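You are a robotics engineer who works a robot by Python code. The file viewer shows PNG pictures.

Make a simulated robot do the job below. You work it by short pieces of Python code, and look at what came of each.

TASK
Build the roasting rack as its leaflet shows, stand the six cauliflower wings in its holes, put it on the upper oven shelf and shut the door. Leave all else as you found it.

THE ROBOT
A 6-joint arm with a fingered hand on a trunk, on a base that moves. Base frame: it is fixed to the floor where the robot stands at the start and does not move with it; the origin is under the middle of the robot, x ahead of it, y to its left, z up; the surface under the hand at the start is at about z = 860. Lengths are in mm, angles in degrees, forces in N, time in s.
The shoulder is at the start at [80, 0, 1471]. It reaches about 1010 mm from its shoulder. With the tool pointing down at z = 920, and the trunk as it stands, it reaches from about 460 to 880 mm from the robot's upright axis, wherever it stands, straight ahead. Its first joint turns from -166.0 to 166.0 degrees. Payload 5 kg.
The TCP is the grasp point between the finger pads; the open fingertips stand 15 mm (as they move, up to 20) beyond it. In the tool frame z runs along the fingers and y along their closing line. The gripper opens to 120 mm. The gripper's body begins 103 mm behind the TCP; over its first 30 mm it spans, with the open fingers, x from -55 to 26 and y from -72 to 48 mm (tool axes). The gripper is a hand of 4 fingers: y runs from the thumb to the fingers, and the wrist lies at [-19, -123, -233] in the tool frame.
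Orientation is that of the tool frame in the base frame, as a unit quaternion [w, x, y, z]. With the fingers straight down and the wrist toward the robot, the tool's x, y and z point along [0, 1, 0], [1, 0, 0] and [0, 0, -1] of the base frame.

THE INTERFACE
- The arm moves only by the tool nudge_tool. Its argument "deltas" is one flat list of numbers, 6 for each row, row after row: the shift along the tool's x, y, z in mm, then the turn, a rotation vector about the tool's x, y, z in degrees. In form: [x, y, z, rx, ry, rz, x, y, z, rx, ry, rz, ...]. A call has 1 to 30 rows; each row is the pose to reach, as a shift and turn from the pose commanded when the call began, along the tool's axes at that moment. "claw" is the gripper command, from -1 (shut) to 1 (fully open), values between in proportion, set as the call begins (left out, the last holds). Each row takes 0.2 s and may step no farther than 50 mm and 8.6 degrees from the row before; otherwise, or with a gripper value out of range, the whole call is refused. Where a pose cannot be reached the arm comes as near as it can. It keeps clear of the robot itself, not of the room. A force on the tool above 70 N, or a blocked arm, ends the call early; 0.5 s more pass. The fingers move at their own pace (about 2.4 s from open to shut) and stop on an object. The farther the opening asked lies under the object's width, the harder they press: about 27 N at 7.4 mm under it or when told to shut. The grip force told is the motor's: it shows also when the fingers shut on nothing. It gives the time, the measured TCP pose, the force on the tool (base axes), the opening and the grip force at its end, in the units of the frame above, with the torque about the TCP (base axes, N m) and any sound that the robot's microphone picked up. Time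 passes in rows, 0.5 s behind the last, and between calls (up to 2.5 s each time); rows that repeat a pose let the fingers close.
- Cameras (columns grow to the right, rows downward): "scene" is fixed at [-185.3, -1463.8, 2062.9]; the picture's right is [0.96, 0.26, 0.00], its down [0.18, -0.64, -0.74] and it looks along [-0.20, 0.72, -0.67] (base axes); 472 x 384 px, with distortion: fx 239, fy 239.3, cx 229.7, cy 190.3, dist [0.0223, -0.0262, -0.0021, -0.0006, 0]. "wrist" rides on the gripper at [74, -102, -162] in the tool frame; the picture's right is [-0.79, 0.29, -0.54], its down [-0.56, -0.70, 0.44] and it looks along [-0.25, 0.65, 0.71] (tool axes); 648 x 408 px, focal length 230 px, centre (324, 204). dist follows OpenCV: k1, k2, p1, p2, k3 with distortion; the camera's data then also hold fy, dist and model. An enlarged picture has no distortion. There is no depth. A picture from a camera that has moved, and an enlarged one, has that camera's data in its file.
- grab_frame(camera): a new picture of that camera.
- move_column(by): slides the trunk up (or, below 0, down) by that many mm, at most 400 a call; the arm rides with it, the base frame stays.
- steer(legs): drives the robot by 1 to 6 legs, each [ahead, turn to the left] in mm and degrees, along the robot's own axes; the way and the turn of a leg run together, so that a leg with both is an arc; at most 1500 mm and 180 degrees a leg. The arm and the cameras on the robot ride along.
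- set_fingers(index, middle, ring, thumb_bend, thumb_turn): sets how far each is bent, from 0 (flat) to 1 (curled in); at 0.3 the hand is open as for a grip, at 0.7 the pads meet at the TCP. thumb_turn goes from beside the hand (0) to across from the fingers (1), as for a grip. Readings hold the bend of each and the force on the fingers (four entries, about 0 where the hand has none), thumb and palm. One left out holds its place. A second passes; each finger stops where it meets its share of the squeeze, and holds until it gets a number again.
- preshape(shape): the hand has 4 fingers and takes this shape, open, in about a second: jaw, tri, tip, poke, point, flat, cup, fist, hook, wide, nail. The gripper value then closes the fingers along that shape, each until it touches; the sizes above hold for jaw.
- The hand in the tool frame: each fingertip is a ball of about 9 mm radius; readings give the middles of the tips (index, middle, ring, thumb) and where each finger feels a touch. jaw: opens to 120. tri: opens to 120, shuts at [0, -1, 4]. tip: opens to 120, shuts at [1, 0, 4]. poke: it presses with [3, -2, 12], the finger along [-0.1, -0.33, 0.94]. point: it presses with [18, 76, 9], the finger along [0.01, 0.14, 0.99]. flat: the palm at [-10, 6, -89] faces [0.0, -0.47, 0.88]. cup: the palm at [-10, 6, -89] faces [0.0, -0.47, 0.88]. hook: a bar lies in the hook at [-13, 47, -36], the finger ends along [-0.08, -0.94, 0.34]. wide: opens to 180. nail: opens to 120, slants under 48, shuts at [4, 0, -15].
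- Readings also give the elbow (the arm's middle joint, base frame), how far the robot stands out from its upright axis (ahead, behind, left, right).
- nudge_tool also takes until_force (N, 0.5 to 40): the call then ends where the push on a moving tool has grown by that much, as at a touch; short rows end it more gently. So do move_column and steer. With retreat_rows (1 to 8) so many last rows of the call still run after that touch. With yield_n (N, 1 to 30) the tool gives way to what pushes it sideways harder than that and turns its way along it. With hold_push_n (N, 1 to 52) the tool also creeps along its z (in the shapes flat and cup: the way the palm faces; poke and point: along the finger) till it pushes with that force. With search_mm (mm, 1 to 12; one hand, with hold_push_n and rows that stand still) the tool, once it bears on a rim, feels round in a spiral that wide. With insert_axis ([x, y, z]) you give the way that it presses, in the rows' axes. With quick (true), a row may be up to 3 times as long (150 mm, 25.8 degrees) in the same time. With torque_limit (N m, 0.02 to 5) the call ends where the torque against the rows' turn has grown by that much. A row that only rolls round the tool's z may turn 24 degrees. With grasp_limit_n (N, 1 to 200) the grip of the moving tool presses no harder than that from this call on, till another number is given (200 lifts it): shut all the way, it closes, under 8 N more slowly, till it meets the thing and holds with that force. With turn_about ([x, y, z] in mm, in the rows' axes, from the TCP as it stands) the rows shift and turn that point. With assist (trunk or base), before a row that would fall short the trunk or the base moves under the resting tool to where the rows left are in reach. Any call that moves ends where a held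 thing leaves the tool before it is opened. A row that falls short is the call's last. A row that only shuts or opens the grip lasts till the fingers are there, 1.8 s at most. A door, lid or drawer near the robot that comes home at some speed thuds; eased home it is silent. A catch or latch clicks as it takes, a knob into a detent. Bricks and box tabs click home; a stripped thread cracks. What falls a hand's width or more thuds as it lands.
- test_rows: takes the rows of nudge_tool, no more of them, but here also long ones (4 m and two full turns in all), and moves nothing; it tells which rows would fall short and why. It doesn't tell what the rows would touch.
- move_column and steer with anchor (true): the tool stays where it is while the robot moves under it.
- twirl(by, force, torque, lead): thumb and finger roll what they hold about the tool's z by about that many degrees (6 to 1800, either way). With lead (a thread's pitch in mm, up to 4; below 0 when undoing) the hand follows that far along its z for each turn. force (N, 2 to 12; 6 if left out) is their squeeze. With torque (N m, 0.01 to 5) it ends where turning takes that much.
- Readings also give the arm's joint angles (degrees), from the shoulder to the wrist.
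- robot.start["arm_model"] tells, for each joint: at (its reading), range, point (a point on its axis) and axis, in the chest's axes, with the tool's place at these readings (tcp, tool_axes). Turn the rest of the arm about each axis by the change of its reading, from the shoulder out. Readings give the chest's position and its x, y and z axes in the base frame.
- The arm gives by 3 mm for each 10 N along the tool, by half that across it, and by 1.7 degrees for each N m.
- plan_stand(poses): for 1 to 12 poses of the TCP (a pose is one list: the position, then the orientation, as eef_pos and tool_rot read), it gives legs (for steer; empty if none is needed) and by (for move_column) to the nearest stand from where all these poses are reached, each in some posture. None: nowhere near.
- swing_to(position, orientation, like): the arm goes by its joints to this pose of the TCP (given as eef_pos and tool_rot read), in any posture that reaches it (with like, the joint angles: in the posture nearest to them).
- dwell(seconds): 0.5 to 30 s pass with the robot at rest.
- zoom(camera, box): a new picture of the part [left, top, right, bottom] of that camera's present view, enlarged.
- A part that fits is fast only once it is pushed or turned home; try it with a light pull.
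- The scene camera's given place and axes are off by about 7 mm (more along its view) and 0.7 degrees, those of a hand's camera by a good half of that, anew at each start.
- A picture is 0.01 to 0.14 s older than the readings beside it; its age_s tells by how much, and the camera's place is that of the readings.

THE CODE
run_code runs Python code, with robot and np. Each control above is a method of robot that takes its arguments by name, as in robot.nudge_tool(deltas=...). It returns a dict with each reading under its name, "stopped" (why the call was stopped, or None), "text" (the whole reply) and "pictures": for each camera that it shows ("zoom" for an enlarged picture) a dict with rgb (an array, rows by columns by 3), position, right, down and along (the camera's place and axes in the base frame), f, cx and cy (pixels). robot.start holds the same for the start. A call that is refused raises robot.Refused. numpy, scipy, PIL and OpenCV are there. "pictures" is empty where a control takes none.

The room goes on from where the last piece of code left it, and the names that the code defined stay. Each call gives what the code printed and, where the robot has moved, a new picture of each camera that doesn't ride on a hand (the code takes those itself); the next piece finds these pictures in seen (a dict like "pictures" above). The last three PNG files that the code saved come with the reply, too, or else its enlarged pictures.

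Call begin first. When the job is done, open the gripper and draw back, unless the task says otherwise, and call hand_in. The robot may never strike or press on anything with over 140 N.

Request:
begin()

```text
The code runs in /workdir/runs/start0.
t: 0.0
eef_pos: [646.0, 305.4, 1074.3]
tool_rot: [0.0, 0.707, 0.707, 0.0]
ft_force: [-0.9, 0.4, -0.8]
wrist_torque: [-0.02, 0.0, -0.03]
finger_gap: 119.4
grip_force: 0.0
shape: jaw
bend: [0.3, 0.3, 0.3, 0.3, 0.97]
finger forces: [0.0, 0.0, 0.0, 0.0, 0.0, 0.0]
fingertips: [[7.3, 67.8, 4.2], [-13.7, 69.2, 4.7], [-36.6, 68.9, 0.2], [0.6, -69.1, 1.9]]
joint angles: [-32.9, 29.2, 0.0, 97.7, -19.1, -94.4, 25.8]
elbow: [275.2, 127.7, 1135.1]
trunk travel left (down, up): [-750.0, 90.0]
robot x, y, heading: [2.3, 4.6, 0.0]
stands out: [738.0, 296.0, 397.0, 338.0]
chest position: [0.1, 1.0, 1472.3]
chest axes: [[1.0, 0.0, -0.0001], [0.0, 1.0, -0.0001], [0.0001, 0.0001, 1.0]]
at 0 s; pictures: scene
```

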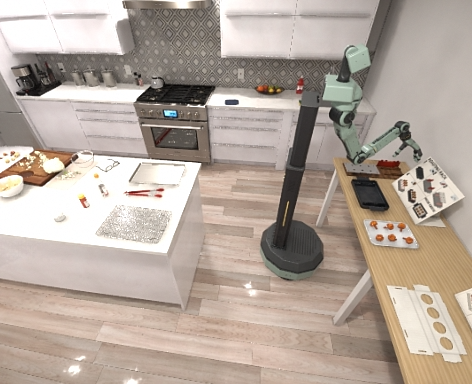

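```python
import numpy as np, json
from PIL import Image
print(robot.start.keys())
print(robot.start['arm_model'])
def save(p,name,s=1):
    im=Image.fromarray(np.asarray(p['rgb']).astype('uint8'))
    if s!=1: im=im.resize((int(im.width*s),int(im.height*s)),Image.LANCZOS)
    im.save(name)
r=robot.grab_frame(camera='wrist'); p=r['pictures']['wrist']; print({k:v for k,v in p.items() if k!='rgb'})
save(p,'w.png',2)
r=robot.zoom(camera='scene',box=[330,130,472,260]); save(r['pictures']['zoom'],'z1.png')
r=robot.zoom(camera='scene',box=[392,152,468,228]); save(r['pictures']['zoom'],'z2.png')
print({k:v for k,v in r['pictures']['zoom'].items() if k!='rgb'}, r['pictures']['zoom']['rgb'].shape)
```

```text
dict_keys(['stopped', 'text', 't', 'eef_pos', 'tool_rot', 'ft_force', 'wrist_torque', 'finger_gap', 'grip_force', 'shape', 'bend', 'finger forces', 'fingertips', 'joint angles', 'elbow', 'trunk travel left (down, up)', 'robot x, y, heading', 'stands out', 'chest position', 'chest axes', 'pictures', 'arm_model'])
{'at': [-32.87, 29.22, 0.0, 97.72, -19.1, -94.35, 25.79], 'range': [[-164.0, 164.0], [-66.0, 124.0], [0.0, 0.0], [2.0, 147.0], [-164.0, 164.0], [-115.0, 115.0], [-172.0, 172.0]], 'point': [[79.9, -0.2, 105.1], [79.9, -0.1, 0.1], [130.0, 32.2, -106.5], [275.2, 126.1, -336.3], [367.8, 185.9, -301.9], [522.9, 286.1, -163.0], [565.0, 286.1, -218.9]], 'axis': [[0.0001, 0.0001, -1.0], [0.5427, -0.8399, 0.0], [0.0, 0.0, 0.0], [0.5427, -0.8399, 0.0], [0.6713, 0.4337, 0.6011], [0.3476, -0.9004, 0.2615], [0.6018, 0.0004, -0.7987]], 'slides': [False, False, False, False, False, False, False], 'tcp': [645.8, 305.6, -395.9], 'tool_axes': [[-0.0002, 1.0, 0.0004], [1.0, 0.0002, 0.0], [0.0, 0.0004, -1.0]]}
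{'position': array([ 543.3,  379.6, 1236.9]), 'right': array([ 0.2902, -0.7887,  0.5419]), 'down': array([-0.7006, -0.5609, -0.4412]), 'along': array([ 0.6519, -0.2517, -0.7153]), 'f': 230.4, 'cx': 324.0, 'cy': 204.0, 'age_s': 0.036}
{'position': array([ -185.3, -1463.8,  2062.9]), 'right': array([0.9645, 0.264 , 0.    ]), 'down': array([ 0.1764, -0.6445, -0.744 ]), 'along': array([-0.1964,  0.7176, -0.6682]), 'f': 1197.8, 'cx': -770.6, 'cy': 189.9, 'age_s': 0.081} (383, 472, 3)
at 0 s; pictures: w.png, z1.png, z2.png
```

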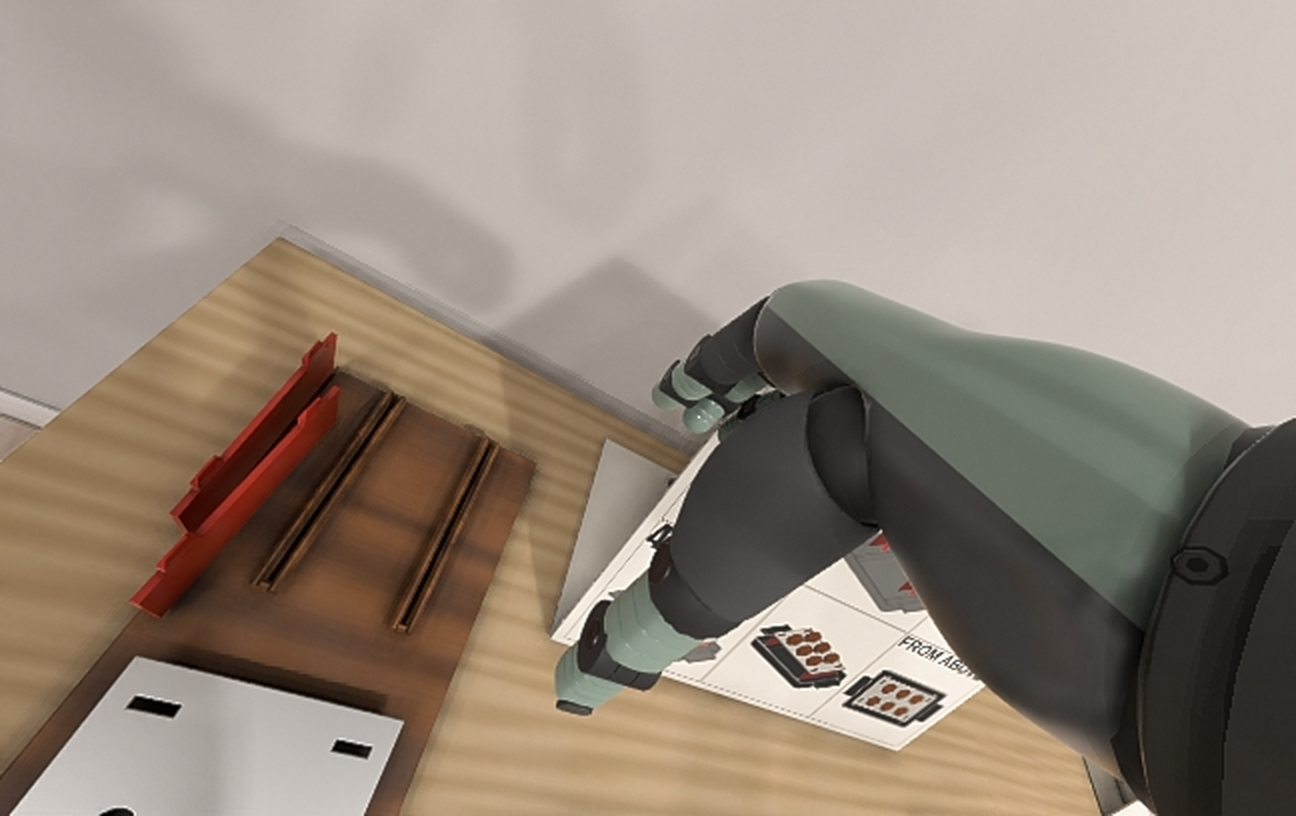

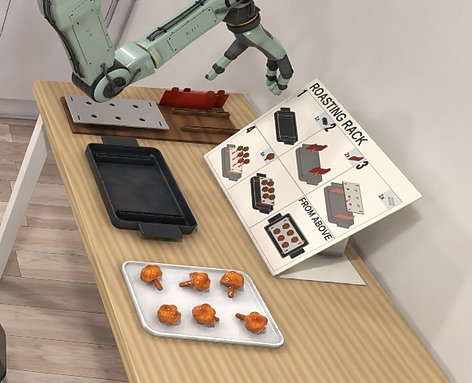

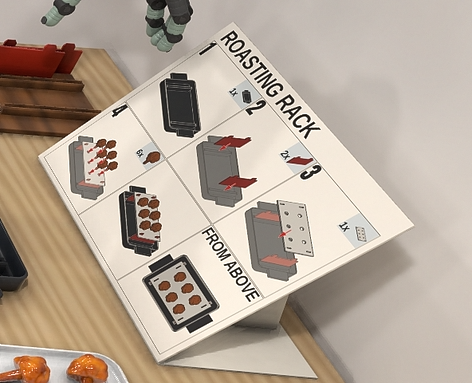

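```python
def zoom(cam,box,name,s=2):
    r=robot.zoom(camera=cam,box=[int(b) for b in box]); p=r['pictures']['zoom']; save(p,name,s); return p
Z1=zoom('scene',[338,145,412,205],'z1.png')
Z2=zoom('scene',[345,175,423,253],'z2.png')
Z3=zoom('scene',[125,80,225,170],'z3.png')
```

```text
at 0 s; pictures: z1.png, z2.png, z3.png
```

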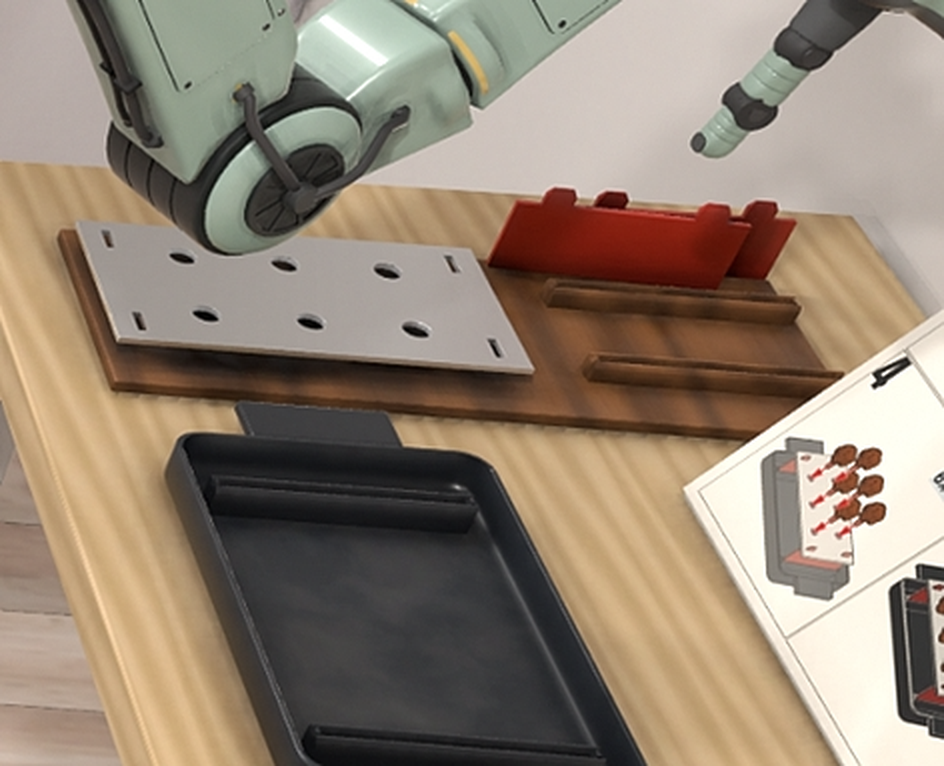

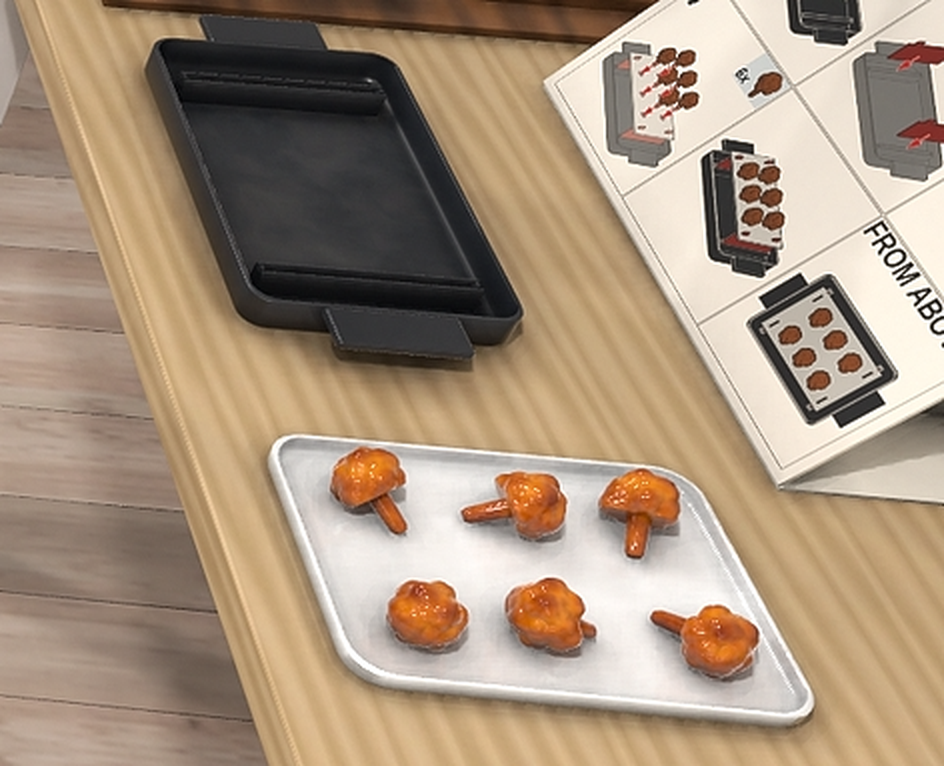

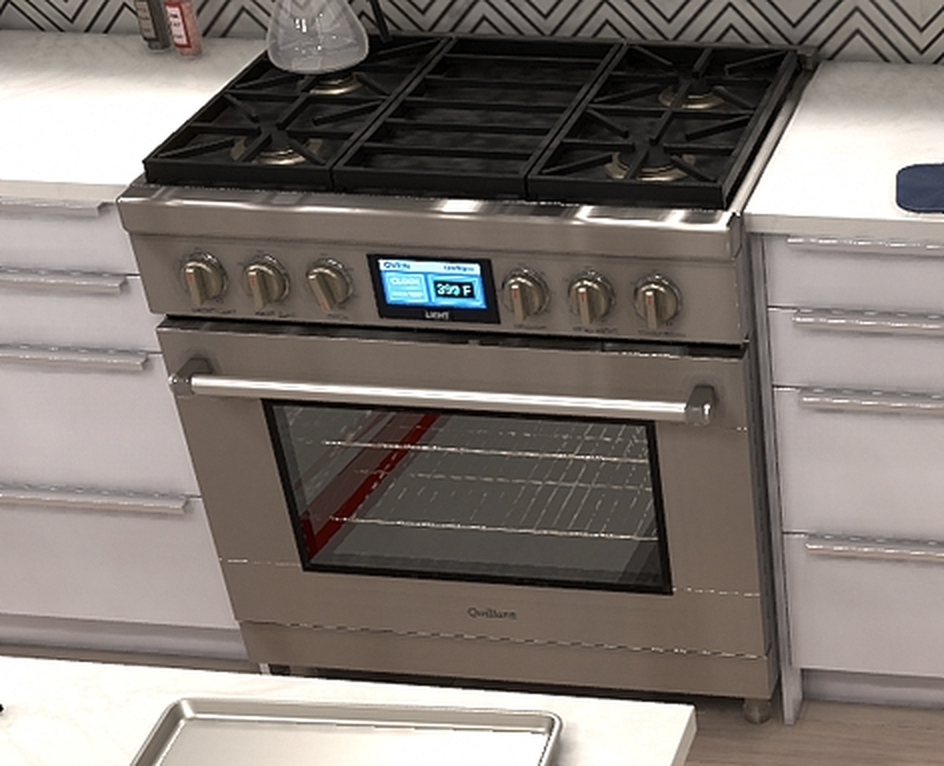

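```python
from scipy.spatial.transform import Rotation as Rot, Slerp
import cv2
np.set_printoptions(precision=1,suppress=True,linewidth=150)
def ray(p,u,v,s=1):
    if s!=1: u=(u+0.5)/s-0.5; v=(v+0.5)/s-0.5
    x=(u-p['cx'])/p['f']; y=(v-p['cy'])/p.get('fy',p['f'])
    if p.get('dist') is not None and np.any(p.get('dist')):
        K=np.array([[p['f'],0,p['cx']],[0,p.get('fy',p['f']),p['cy']],[0,0,1.]])
        x,y=cv2.undistortPoints(np.array([[[u,v]]],float),K,np.array(p['dist'],float))[0,0]
    d=np.array(p['right'])*x+np.array(p['down'])*y+np.array(p['along'])
    return np.array(p['position'],float),d/np.linalg.norm(d)
def hit(p,u,v,z=860,s=2,ax=2):
    o,d=ray(p,u,v,s); return o+d*(z-o[ax])/d[ax]
def proj(p,X,s=2):
    X=np.atleast_2d(X)-p['position']
    M=np.linalg.inv(np.array([p['right'],p['down'],p['along']]).T)
    c=X@M.T
    uv=np.c_[c[:,0]/c[:,2]*p['f']+p['cx'],c[:,1]/c[:,2]*p.get('fy',p['f'])+p['cy']]
    return (uv+0.5)*s-0.5
def tri(obs):
    A=np.zeros((3,3));b=np.zeros(3);L=[]
    for p,u,v,s in obs:
        o,d=ray(p,u,v,s);M=np.eye(3)-np.outer(d,d);A+=M;b+=M@o;L.append((o,M))
    X=np.linalg.solve(A,b); return X,[round(float(np.linalg.norm(M@(X-o))),1) for o,M in L]
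for n,P,pts,z in [('plate',Z1,[(77,222),(471,250),(532,372),(117,340)],885),('board',Z1,[(58,232),(112,385)],870),('red',Z1,[(488,263),(718,287),(765,278)],880),('pan',Z2,[(150,42),(400,55),(525,320),(245,318)],890),('tray',Z2,[(270,437),(680,468),(815,722),(350,680)],870),('wings',Z2,[(368,478),(532,505),(640,497),(428,615),(545,615),(718,640)],885),('leaf',Z2,[(545,80),(780,487)],862)]:
    print(n,[hit(P,u,v,z) for u,v in pts])
print(hit(Z3,758,722,0),hit(Z3,790,722,0),hit(Z3,120,200,915),hit(Z3,738,225,915))
S0=robot.start['pictures']['scene'];print({k:v for k,v in S0.items() if k!='rgb'})
save(S0,'s.png',3)
```

```text
plate [array([305.8, 393.7, 885. ]), array([552.6, 428.5, 885. ]), array([567.2, 298.5, 885. ]), array([320.2, 264.8, 885. ])]
board [array([298.9, 401.8, 870. ]), array([319.6, 236.8, 870. ])]
red [array([564. , 423.8, 880. ]), array([703.3, 434.7, 880. ]), array([735. , 453.6, 880. ])]
pan [array([341.3, 164.1, 890. ]), array([528.6, 198.8, 890. ]), array([561.4, -90.1, 890. ]), array([ 374.7, -139.2,  890. ])]
tray [array([ 386.1, -230.5,  870. ]), array([ 643.9, -188. ,  870. ]), array([ 670. , -385.6,  870. ]), array([ 406.4, -426.6,  870. ])]
wings [array([ 435.6, -266.9,  885. ]), array([ 533.6, -263.4,  885. ]), array([ 602.2, -237.8,  885. ]), array([ 453. , -375.3,  885. ]), array([ 522.5, -356.3,  885. ]), array([ 620.1, -348.9,  885. ])]
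leaf [array([651. , 235.1, 862. ]), array([ 708.9, -180. ,  862. ])]
[-1235.3  1202.3     0. ] [-1182.6  1216.7     0. ] [-2037.4   958.2   915. ] [-1173.9  1105.8   915. ]
{'position': array([ -185.3, -1463.8,  2062.9]), 'right': array([1. , 0.3, 0. ]), 'down': array([ 0.2, -0.6, -0.7]), 'along': array([-0.2,  0.7, -0.7]), 'f': 239.0, 'cx': 229.7, 'cy': 190.3, 'fy': 239.3, 'dist': array([ 0., -0., -0., -0.,  0.]), 'model': 'radial', 'age_s': 0.081}
at 0 s; pictures: s.png
```

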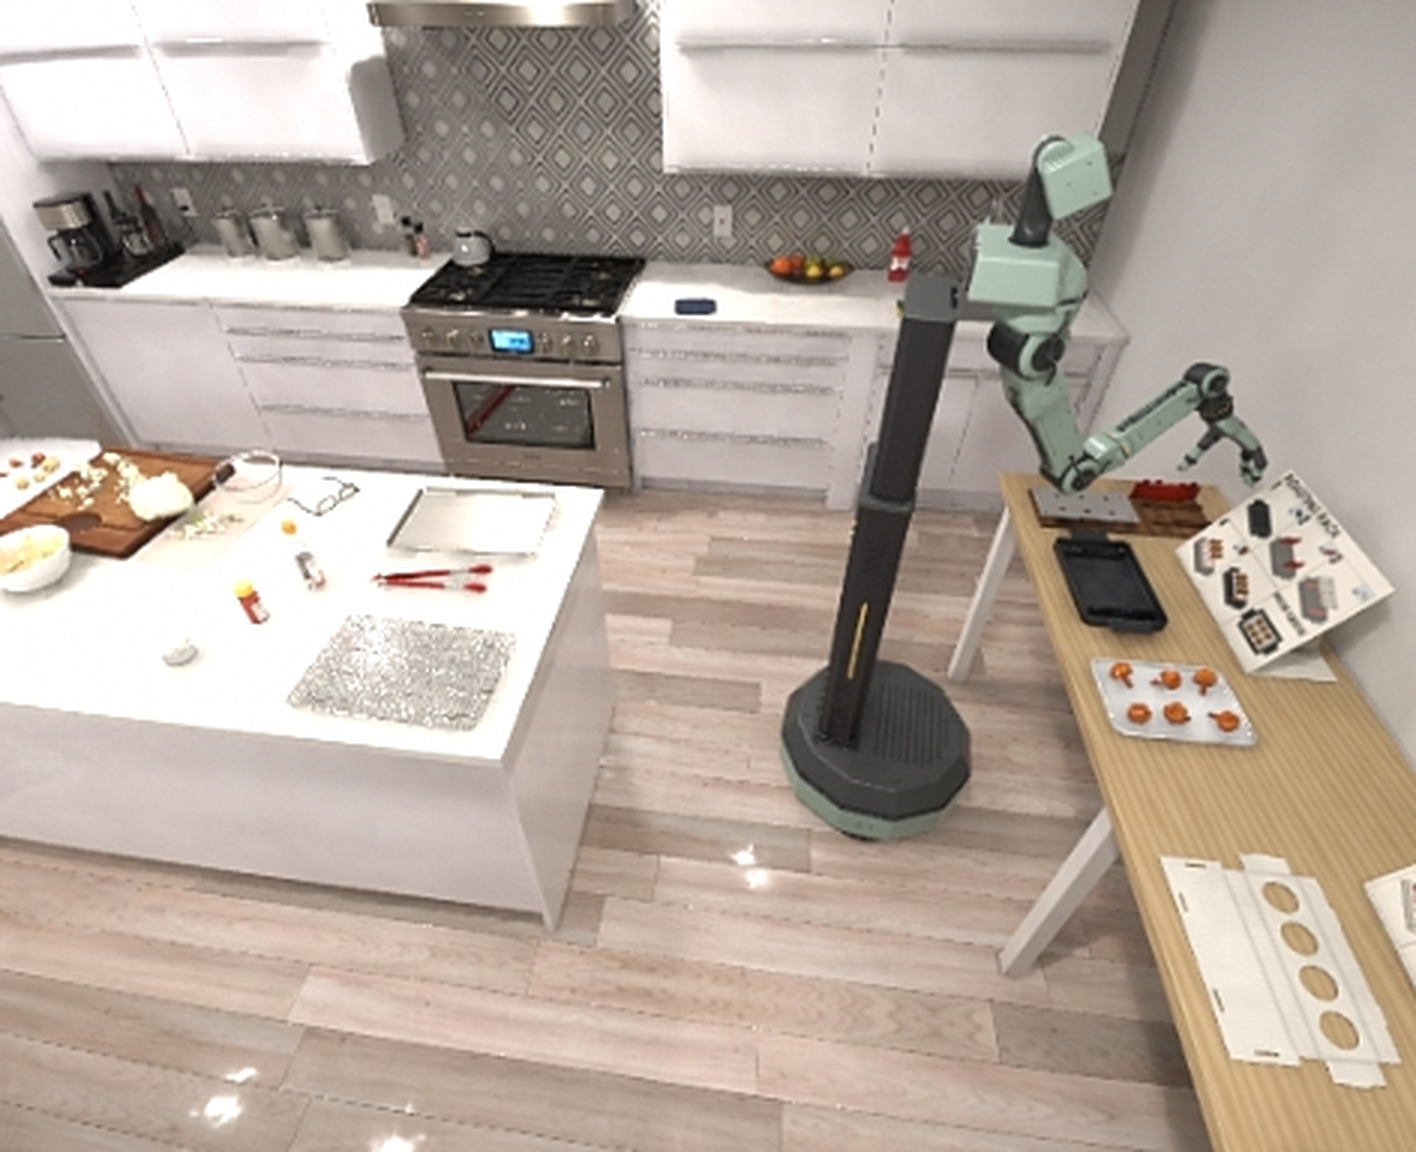

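```python
np.set_printoptions(precision=2,suppress=True,linewidth=150)
st=robot.start
print({k:v for k,v in st.items() if k not in('pictures','text','arm_model')})
AM=st['arm_model']
def q2R(q): return Rot.from_quat([q[1],q[2],q[3],q[0]]).as_matrix()
def R2q(R):
    q=Rot.from_matrix(R).as_quat(); return [float(q[3]),float(q[0]),float(q[1]),float(q[2])]
def Rx(a): return Rot.from_euler('x',a,degrees=True).as_matrix()
def Ry(a): return Rot.from_euler('y',a,degrees=True).as_matrix()
def Rz(a): return Rot.from_euler('z',a,degrees=True).as_matrix()
def Rax(v,a): v=np.array(v,float); return Rot.from_rotvec(v/np.linalg.norm(v)*np.radians(a)).as_matrix()
def unit(v): v=np.array(v,float); return v/np.linalg.norm(v)
RD=np.array([[0,1,0],[1,0,0],[0,0,-1.]]).T
A=lambda *a: np.array(a,float)
class S: pass
def upd(r):
    S.r=r; S.P=np.array(r['eef_pos'],float); S.R=q2R(r['tool_rot']); S.F=np.array(r['ft_force'],float)
    S.q=np.array(r['joint angles'],float); S.chest=np.array(r['chest position'],float); S.cax=np.array(r['chest axes'],float).T
    S.base=np.array(r['robot x, y, heading'],float)
    if r.get('pictures') and 'wrist' in r['pictures']: S.w=r['pictures']['wrist']
    return r
upd(st)
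JI=[0,1,3,4,5,6]
_pt=np.array(AM['point']);_ax=np.array(AM['axis']);_at=np.array(AM['at']);_rg=np.array(AM['range'])
_T=np.array(AM['tcp']);_TR=np.array(AM['tool_axes']).T
def fk(q):
    R=np.eye(3);t=np.zeros(3);pts=[];axs=[]
    for i in JI:
        pts.append(R@_pt[i]+t);axs.append(R@_ax[i])
        a=_ax[i]/np.linalg.norm(_ax[i]);th=np.radians(q[i]-_at[i])
        K=np.array([[0,-a[2],a[1]],[a[2],0,-a[0]],[-a[1],a[0],0]])
        Ri=np.eye(3)+np.sin(th)*K+(1-np.cos(th))*K@K
        t=R@(_pt[i]-Ri@_pt[i])+t;R=R@Ri
    return R@_T+t,R@_TR,np.array(pts),np.array(axs)
def ik(P,R,q0,chest=None,cax=None,it=60):
    chest=S.chest if chest is None else chest; cax=S.cax if cax is None else cax
    Pc=cax.T@(np.array(P)-chest);Rc=cax.T@R;q=np.array(q0,float)
    for k in range(it):
        p,r,pts,axs=fk(q)
        e=np.r_[Pc-p,300*Rot.from_matrix(Rc@r.T).as_rotvec()]
        if np.linalg.norm(e)<0.1:break
        J=np.vstack([np.cross(axs,p-pts).T,300*axs.T])
        dq=np.degrees(J.T@np.linalg.solve(J@J.T+25*np.eye(6),e))
        dq*=min(1,20/np.abs(dq).max())
        q[JI]+=dq;q=np.clip(q,_rg[:,0],_rg[:,1])
    return q,float(np.linalg.norm(e))
def ikall(P,R,chest=None,cax=None,n=14):
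    rs=np.random.RandomState(0);out=[]
    for k in range(n):
        q0=S.q.copy() if k==0 else rs.uniform(_rg[:,0]*0.8,_rg[:,1]*0.8)
        if k>0: q0[0]*=0.4
        q,e=ik(P,R,q0,chest,cax)
        if e<1 and not any(np.abs(q-o).max()<3 for o in out): out.append(q)
    return out
def margin(q): return float(np.min(np.minimum(q-_rg[:,0],_rg[:,1]-q)[JI]))
def status(r=None):
    r=r or S.r
    print('t',r['t'],'P',S.P,'z',S.R[:,2],'y',S.R[:,1],'F',S.F,'T',r['wrist_torque'],'gap',r['finger_gap'],'grip',r['grip_force'],'q',S.q,'stop',r['stopped'], {k:r[k] for k in r if 'sound' in k or 'heard' in k})
def mkrows(way,P0,R0,step=40,rstep=7):
    rows=[];Pp,Rp=P0,R0
    for P,R in way:
        P=np.array(P,float);rv=Rot.from_matrix(Rp.T@R).as_rotvec()
        n=int(max(1,np.ceil(np.linalg.norm(P-Pp)/step),np.ceil(np.degrees(np.linalg.norm(rv))/rstep)))
        for k in range(1,n+1):
            rows.append((Pp+(P-Pp)*k/n,Rp@Rot.from_rotvec(rv*k/n).as_matrix()))
        Pp,Rp=P,R
    return rows
def todel(rows,P0,R0):
    d=[]
    for P,R in rows: d+=list(R0.T@(P-P0))+list(np.degrees(Rot.from_matrix(R0.T@R).as_rotvec()))
    return [float(x) for x in d]
def chk(way,q0=None,P0=None,R0=None,verbose=True,chest=None,cax=None):
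    q=S.q.copy() if q0 is None else q0;worst=0;mm=999;jump=0
    for P,R in mkrows(way,S.P if P0 is None else P0,S.R if R0 is None else R0):
        qn,e=ik(P,R,q,chest,cax);worst=max(worst,e);mm=min(mm,margin(qn));jump=max(jump,np.abs(qn-q).max());q=qn
    if verbose: print('chk err %.1f margin %.0f jump %.0f'%(worst,mm,jump),q)
    return worst,mm,jump,q
def path(way,step=40,rstep=7,hold=0,v=True,force=False,**kw):
    way=[(np.array(P,float),S.R if R is None else R) for P,R in way]
    w=chk(way,verbose=False)
    if w[0]>8 and not force: raise Exception('unreachable %s'%(w,))
    rows=mkrows(way,S.P,S.R,step,rstep); rows+= [rows[-1]]*hold
    while rows:
        ch=rows[:30]
        # keep rotation vectors under 150 deg
        for k,(P,R) in enumerate(ch):
            if np.degrees(Rot.from_matrix(S.R.T@R).magnitude())>150: ch=ch[:k];break
        rows=rows[len(ch):]
        r=upd(robot.nudge_tool(deltas=todel(ch,S.P,S.R),**kw))
        if r['stopped']: break
    if v: status()
    return r
def go(P,R=None,**kw): return path([(P,R)],**kw)
def rel(d,n=1,hold=0,v=True,**kw):
    d=S.R.T@np.array(d,float);n=max(n,int(np.ceil(np.linalg.norm(d)/45)))
    rows=[list(d*k/n)+[0,0,0] for k in range(1,n+1)];rows+=[rows[-1]]*hold
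    r=upd(robot.nudge_tool(deltas=[float(x) for x in np.ravel(rows)],**kw))
    if v: status()
    return r
def grip(c,n=3,v=True,**kw):
    r=upd(robot.nudge_tool(deltas=[0.]*6*n,claw=float(c),**kw))
    if v: status()
    return r
def gapc(g): return g/60-1
def wr(name='w.png',s=2):
    r=robot.grab_frame(camera='wrist');p=r['pictures']['wrist']
    if name: save(p,name,s)
    return p
W0=wr(None)
CP=S.R.T@(W0['position']-S.P);CR=S.R.T@np.array([W0['right'],W0['down'],W0['along']]).T
print(CP,CR)
print(fk(S.q)[0]+S.chest)
print(robot.grab_frame(camera='wrist').keys())
```

```text
{'stopped': None, 't': 0.0, 'eef_pos': [646.0, 305.4, 1074.3], 'tool_rot': [0.0, 0.707, 0.707, 0.0], 'ft_force': [-0.9, 0.4, -0.8], 'wrist_torque': [-0.02, 0.0, -0.03], 'finger_gap': 119.4, 'grip_force': 0.0, 'shape': 'jaw', 'bend': [0.3, 0.3, 0.3, 0.3, 0.97], 'finger forces': [0.0, 0.0, 0.0, 0.0, 0.0, 0.0], 'fingertips': [[7.3, 67.8, 4.2], [-13.7, 69.2, 4.7], [-36.6, 68.9, 0.2], [0.6, -69.1, 1.9]], 'joint angles': [-32.9, 29.2, 0.0, 97.7, -19.1, -94.4, 25.8], 'elbow': [275.2, 127.7, 1135.1], 'trunk travel left (down, up)': [-750.0, 90.0], 'robot x, y, heading': [2.3, 4.6, 0.0], 'stands out': [738.0, 296.0, 397.0, 338.0], 'chest position': [0.1, 1.0, 1472.3], 'chest axes': [[1.0, 0.0, -0.0001], [0.0, 1.0, -0.0001], [0.0001, 0.0001, 1.0]]}
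[  74.2 -102.7 -162.6] [[-0.79 -0.56 -0.25]
 [ 0.29 -0.7   0.65]
 [-0.54  0.44  0.72]]
[ 645.43  306.72 1075.93]
dict_keys(['stopped', 'text', 'taken', 'pictures'])
at 0 s; pictures: none, as the robot has not moved
```

```python
upd(robot.move_column(by=80));status()
go(A(600,-130,1120),Rz(8)@RD)
Wl=wr('w.png')
print(S.r['text'])
```

```text
t 1.5 P [ 647.3  304.7 1154.4] z [ 0.  0. -1.] y [1. 0. 0.] F [-0.1  0.5  0.1] T [0.02, -0.04, 0.01] gap 119.4 grip 0.0 q [-32.9  29.1   0.   97.7 -19.1 -94.2  25.8] stop None {}
t 4.3 P [ 598.3 -129.8 1120.7] z [ 0.  0. -1.] y [0.99 0.14 0.  ] F [ 0.3 -0.6  0. ] T [-0.03, 0.01, 0.03] gap 119.4 grip 0.0 q [ 22.6  15.4   0.  113.9  18.  -96.  -23.4] stop None {}
t: 4.3
eef_pos: [598.3, -129.8, 1120.7]
tool_rot: [0.0, 0.656, 0.755, 0.0]
ft_force: [0.3, -0.6, 0.0]
wrist_torque: [-0.03, 0.01, 0.03]
finger_gap: 119.4
grip_force: 0.0
shape: jaw
bend: [0.3, 0.3, 0.3, 0.3, 0.97]
finger forces: [0.0, 0.0, 0.0, 0.0, 0.1, 0.0]
fingertips: [[7.3, 67.8, 4.2], [-13.7, 69.2, 4.7], [-36.6, 68.9, 0.2], [0.6, -69.1, 1.9]]
joint angles: [22.6, 15.4, 0.0, 113.9, 18.0, -96.0, -23.4]
elbow: [216.1, -55.7, 1167.7]
joints allow a turn about the tool's z of: [90.0, -50.0]
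trunk travel left (down, up): [-830.0, 10.0]
robot x, y, heading: [2.3, 4.6, 0.0]
stands out: [693.0, 296.0, 338.0, 338.0]
chest position: [0.9, 0.0, 1551.1]
chest axes: [[1.0, 0.0, -0.0001], [0.0, 1.0, -0.0004], [0.0001, 0.0004, 1.0]]
at 4 s; pictures: scene, w.png
```

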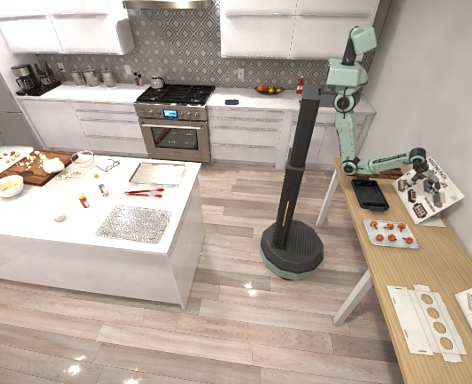

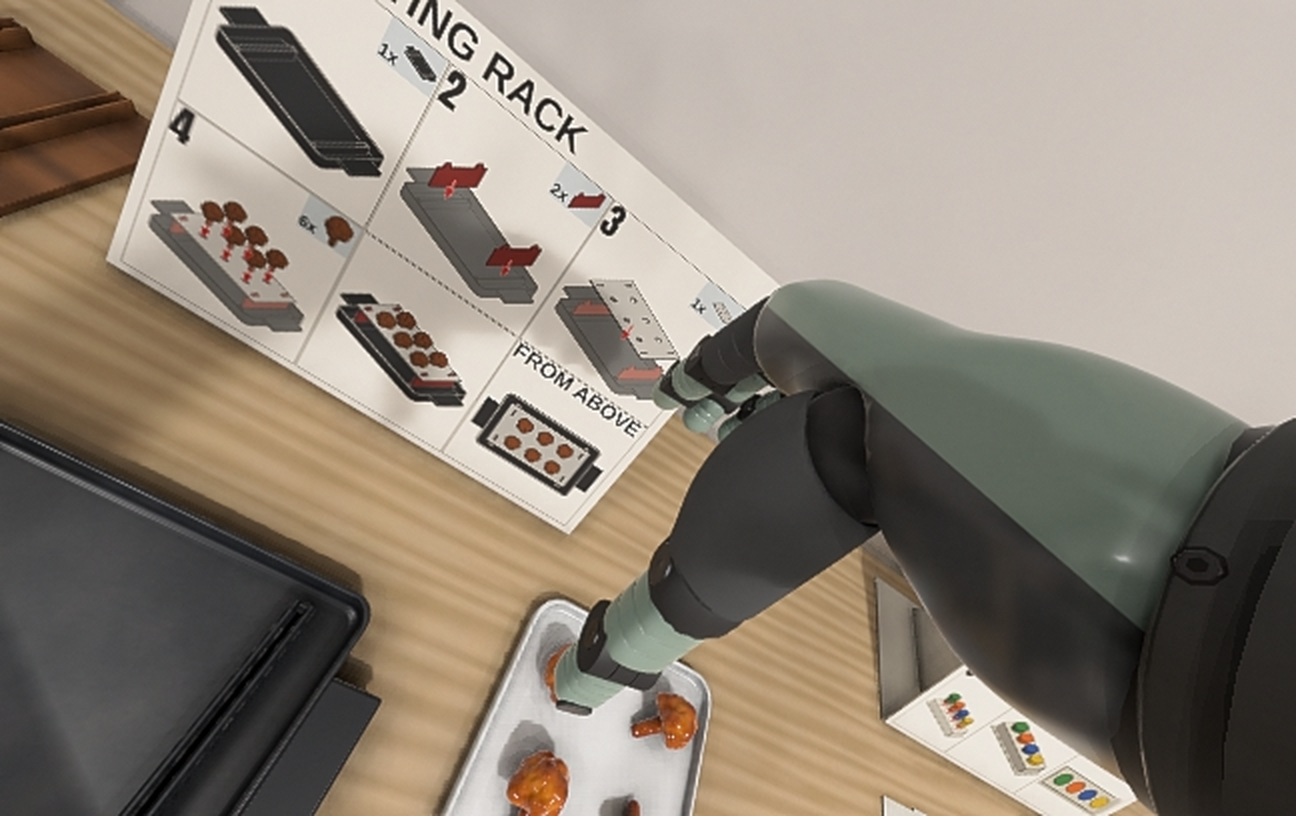

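```python
a=zoom('wrist',[180,60,350,210],'z1.png',2)
b=zoom('wrist',[60,80,240,210],'z2.png',2)
c=zoom('wrist',[220,170,330,260],'z3.png',2)
```

```text
at 4 s; pictures: z1.png, z2.png, z3.png
```

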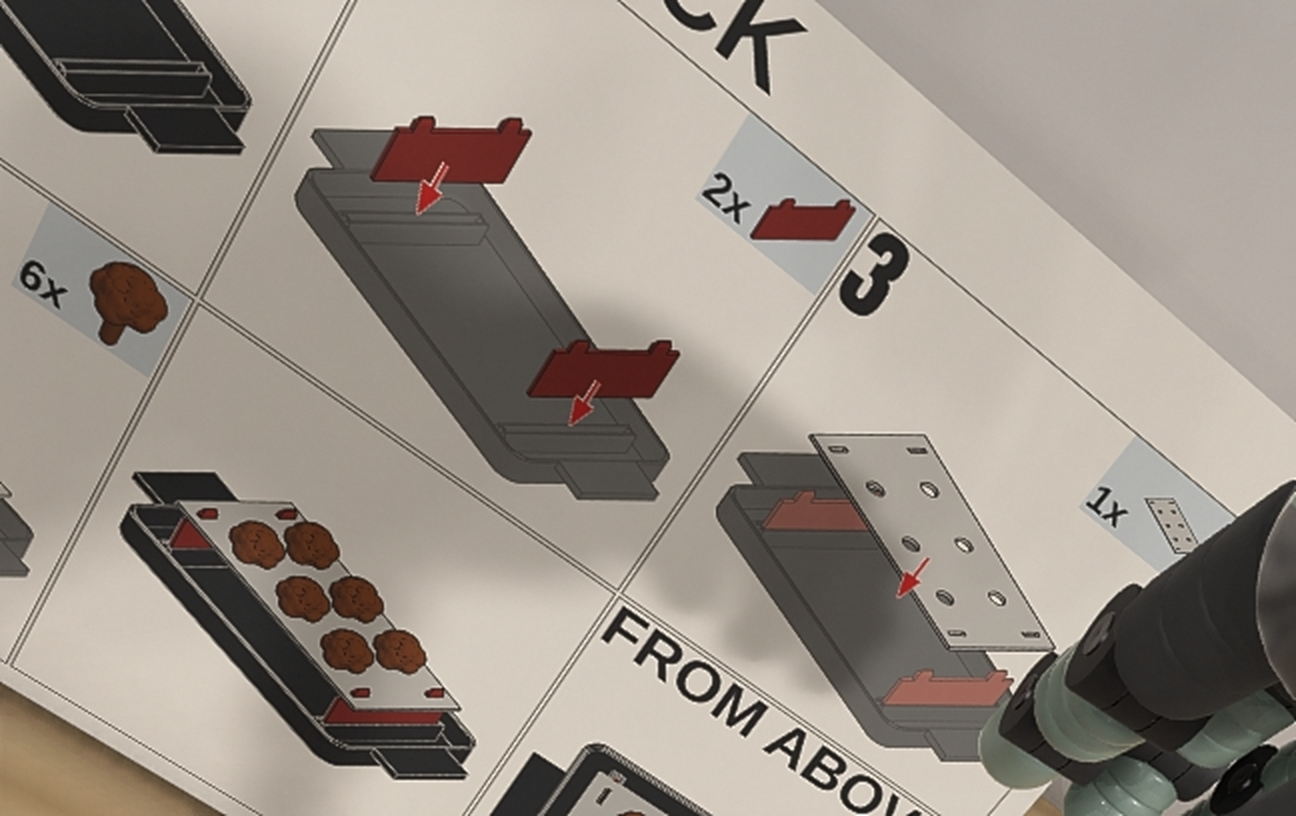

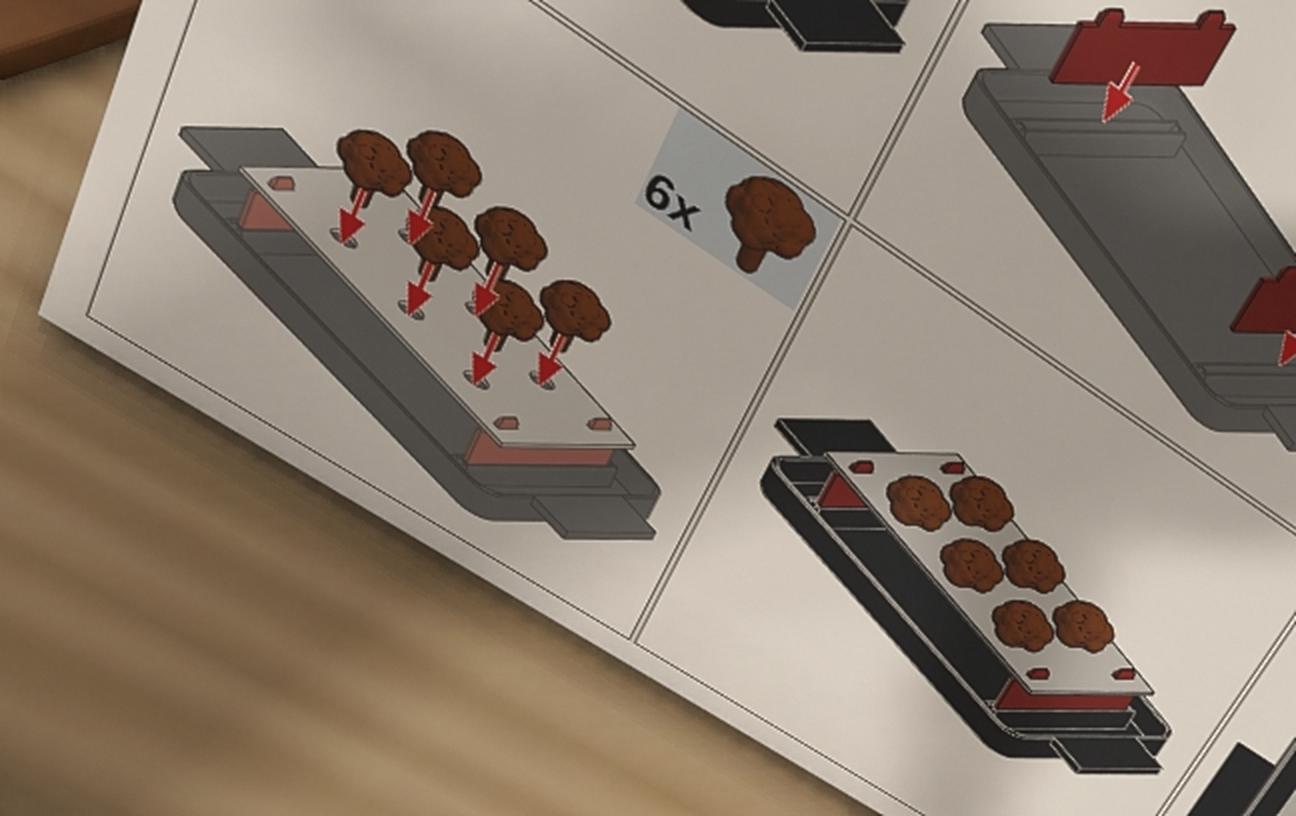

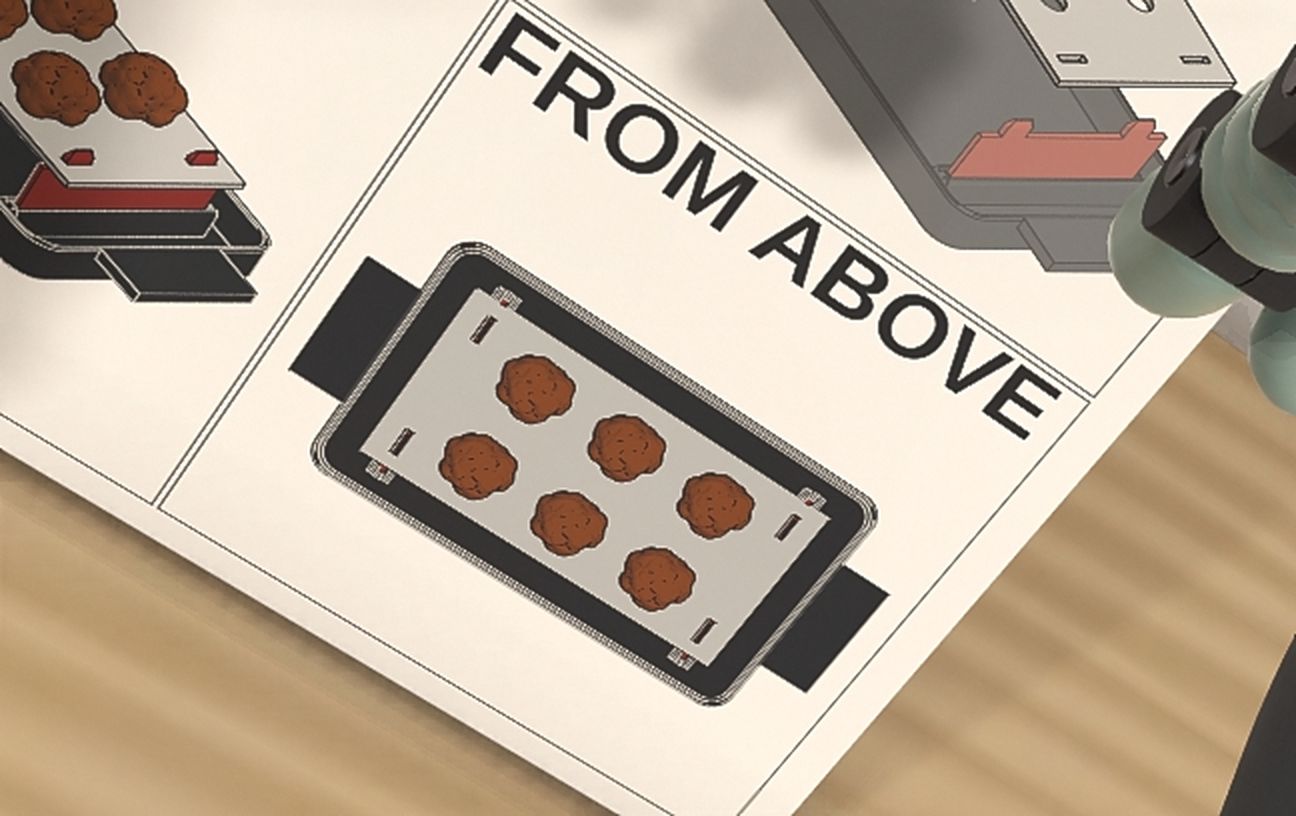

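```python
import time
def hi(k=2,name='w.png',show=2):
    W,H=648,408;w,h=W//k,H//k;out=np.zeros((H*k,W*k,3),np.uint8)
    for i in range(k):
        for j in range(k):
            p=robot.zoom(camera='wrist',box=[j*w,i*h,(j+1)*w,(i+1)*h])['pictures']['zoom']
            if i==0 and j==0: p0=dict(p)
            out[i*H:(i+1)*H,j*W:(j+1)*W]=p['rgb']
    p0['rgb']=out;p0['P']=S.P.copy();p0['R']=S.R.copy()
    if name: save(p0,name,show/k)
    return p0
V=[]
t0=time.time()
V.append(hi(2,None));print(time.time()-t0,{k:v for k,v in V[0].items() if k!='rgb'})
Rc=Rz(8)@Ry(15)@RD
print(Rc[:,2], Rc@CR[:,2])
chk([(A(500,-70,1080),Rc)])
go(A(500,-70,1080),Rc)
V.append(hi(2))
```

```text
2.200108051300049 {'position': array([ 487.9,  -71.1, 1283.9]), 'right': array([ 0.4 , -0.74,  0.54]), 'down': array([-0.61, -0.65, -0.44]), 'along': array([ 0.68, -0.16, -0.71]), 'f': 460.9, 'cx': 648.0, 'cy': 408.0, 'age_s': 0.038, 'P': array([ 598.3, -129.8, 1120.7]), 'R': array([[-0.14,  0.99,  0.  ],
       [ 0.99,  0.14,  0.  ],
       [ 0.  ,  0.  , -1.  ]])}
[-0.26 -0.04 -0.97] [ 0.48 -0.19 -0.86]
chk err 0.0 margin 6 jump 4 [  14.94    7.13    0.    122.07    8.87 -108.58  -18.57]
t 5.6 P [ 500.8  -70.5 1079.7] z [-0.25 -0.03 -0.97] y [ 0.96  0.13 -0.26] F [ 0.  -0.4 -0.6] T [-0.02, 0.02, 0.0] gap 119.4 grip 0.1 q [  14.9    7.1    0.   122.     8.8 -108.3  -18.4] stop None {}
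at 6 s; pictures: scene, w.png
```

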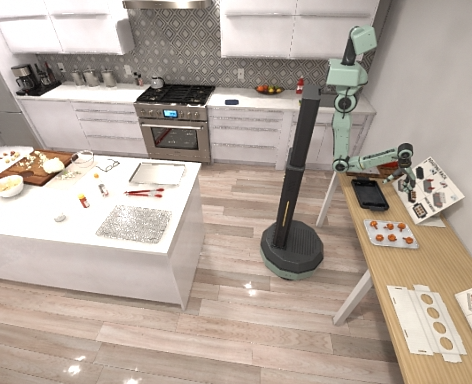

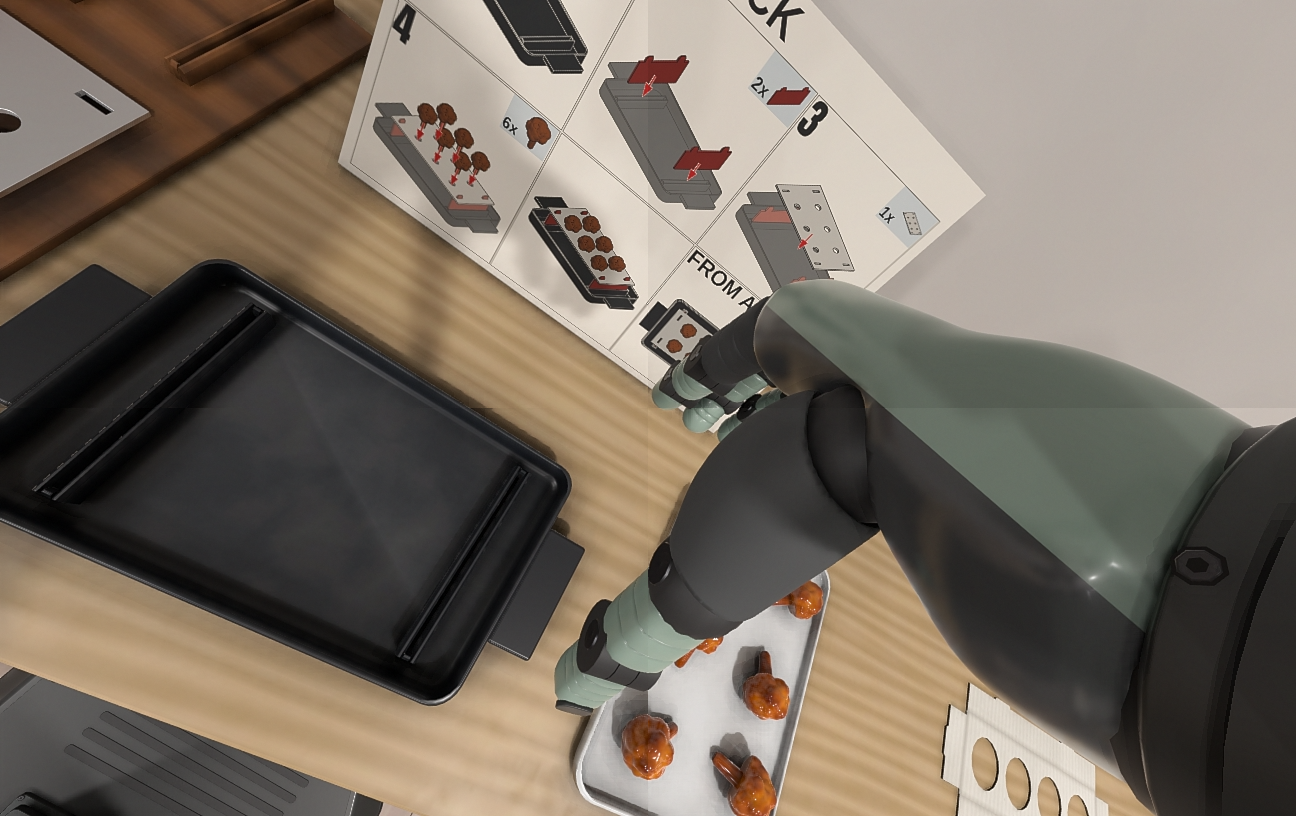

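```python
def ray(p,u,v,s=1):
    u=(u+0.5)/s; v=(v+0.5)/s
    x=(u-p['cx'])/p['f']; y=(v-p['cy'])/p.get('fy',p['f'])
    if p.get('dist') is not None and np.any(p.get('dist')):
        K=np.array([[p['f'],0,p['cx']],[0,p.get('fy',p['f']),p['cy']],[0,0,1.]])
        x,y=cv2.undistortPoints(np.array([[[u,v]]],float),K,np.array(p['dist'],float))[0,0]
    o,M=campose(p)
    d=M@A(x,y,1)
    return o,d/np.linalg.norm(d)
CAL={'t':np.zeros(3),'r':np.zeros(3)}
def campose(p):
    o=np.array(p['position'],float);M=np.array([p['right'],p['down'],p['along']]).T
    if np.linalg.norm(o-A(-185.3,-1463.8,2062.9))>5:
        o=o+M@CAL['t']+p.get('dP',0);M=M@Rot.from_rotvec(CAL['r']).as_matrix()
    return o,M
def proj(p,X,s=2):
    o,M=campose(p);c=(np.atleast_2d(X)-o)@np.linalg.inv(M).T
    uv=np.c_[c[:,0]/c[:,2]*p['f']+p['cx'],c[:,1]/c[:,2]*p.get('fy',p['f'])+p['cy']]
    return uv*s-0.5
poses=[(A(520,60,1070),Rz(45)@Ry(10)@RD),(A(560,230,1070),Rz(50)@Ry(10)@RD),(A(600,260,1060),Rz(8)@Ry(10)@RD)]
for i,(P,R) in enumerate(poses):
    go(P,R);V.append(hi(2,'w%d.png'%i))
```

```text
t 7.3 P [ 520.1   61.1 1069.5] z [-0.12 -0.13 -0.98] y [ 0.69  0.7  -0.18] F [-0.2  0.6 -1. ] T [-0.01, -0.02, 0.01] gap 119.4 grip 0.0 q [   1.3    8.5    0.   117.1   20.  -105.5  -38. ] stop None {}
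t 8.8 P [ 559.3  229.4 1070.4] z [-0.12 -0.13 -0.98] y [ 0.64  0.75 -0.18] F [0.2 0.3 0.7] T [0.03, 0.0, 0.04] gap 119.5 grip 0.0 q [-19.5  17.7   0.  104.1  13.3 -97.9 -25.5] stop None {}
t 10.5 P [ 601.2  261.9 1059. ] z [-0.18 -0.02 -0.98] y [ 0.97  0.14 -0.18] F [ 0.   0.5 -1.4] T [-0.02, 0.01, 0.02] gap 119.5 grip 0.0 q [-27.4  21.    0.   96.9  -8.5 -92.5  17.2] stop None {}
at 11 s; pictures: scene, w0.png, w1.png, w2.png
```

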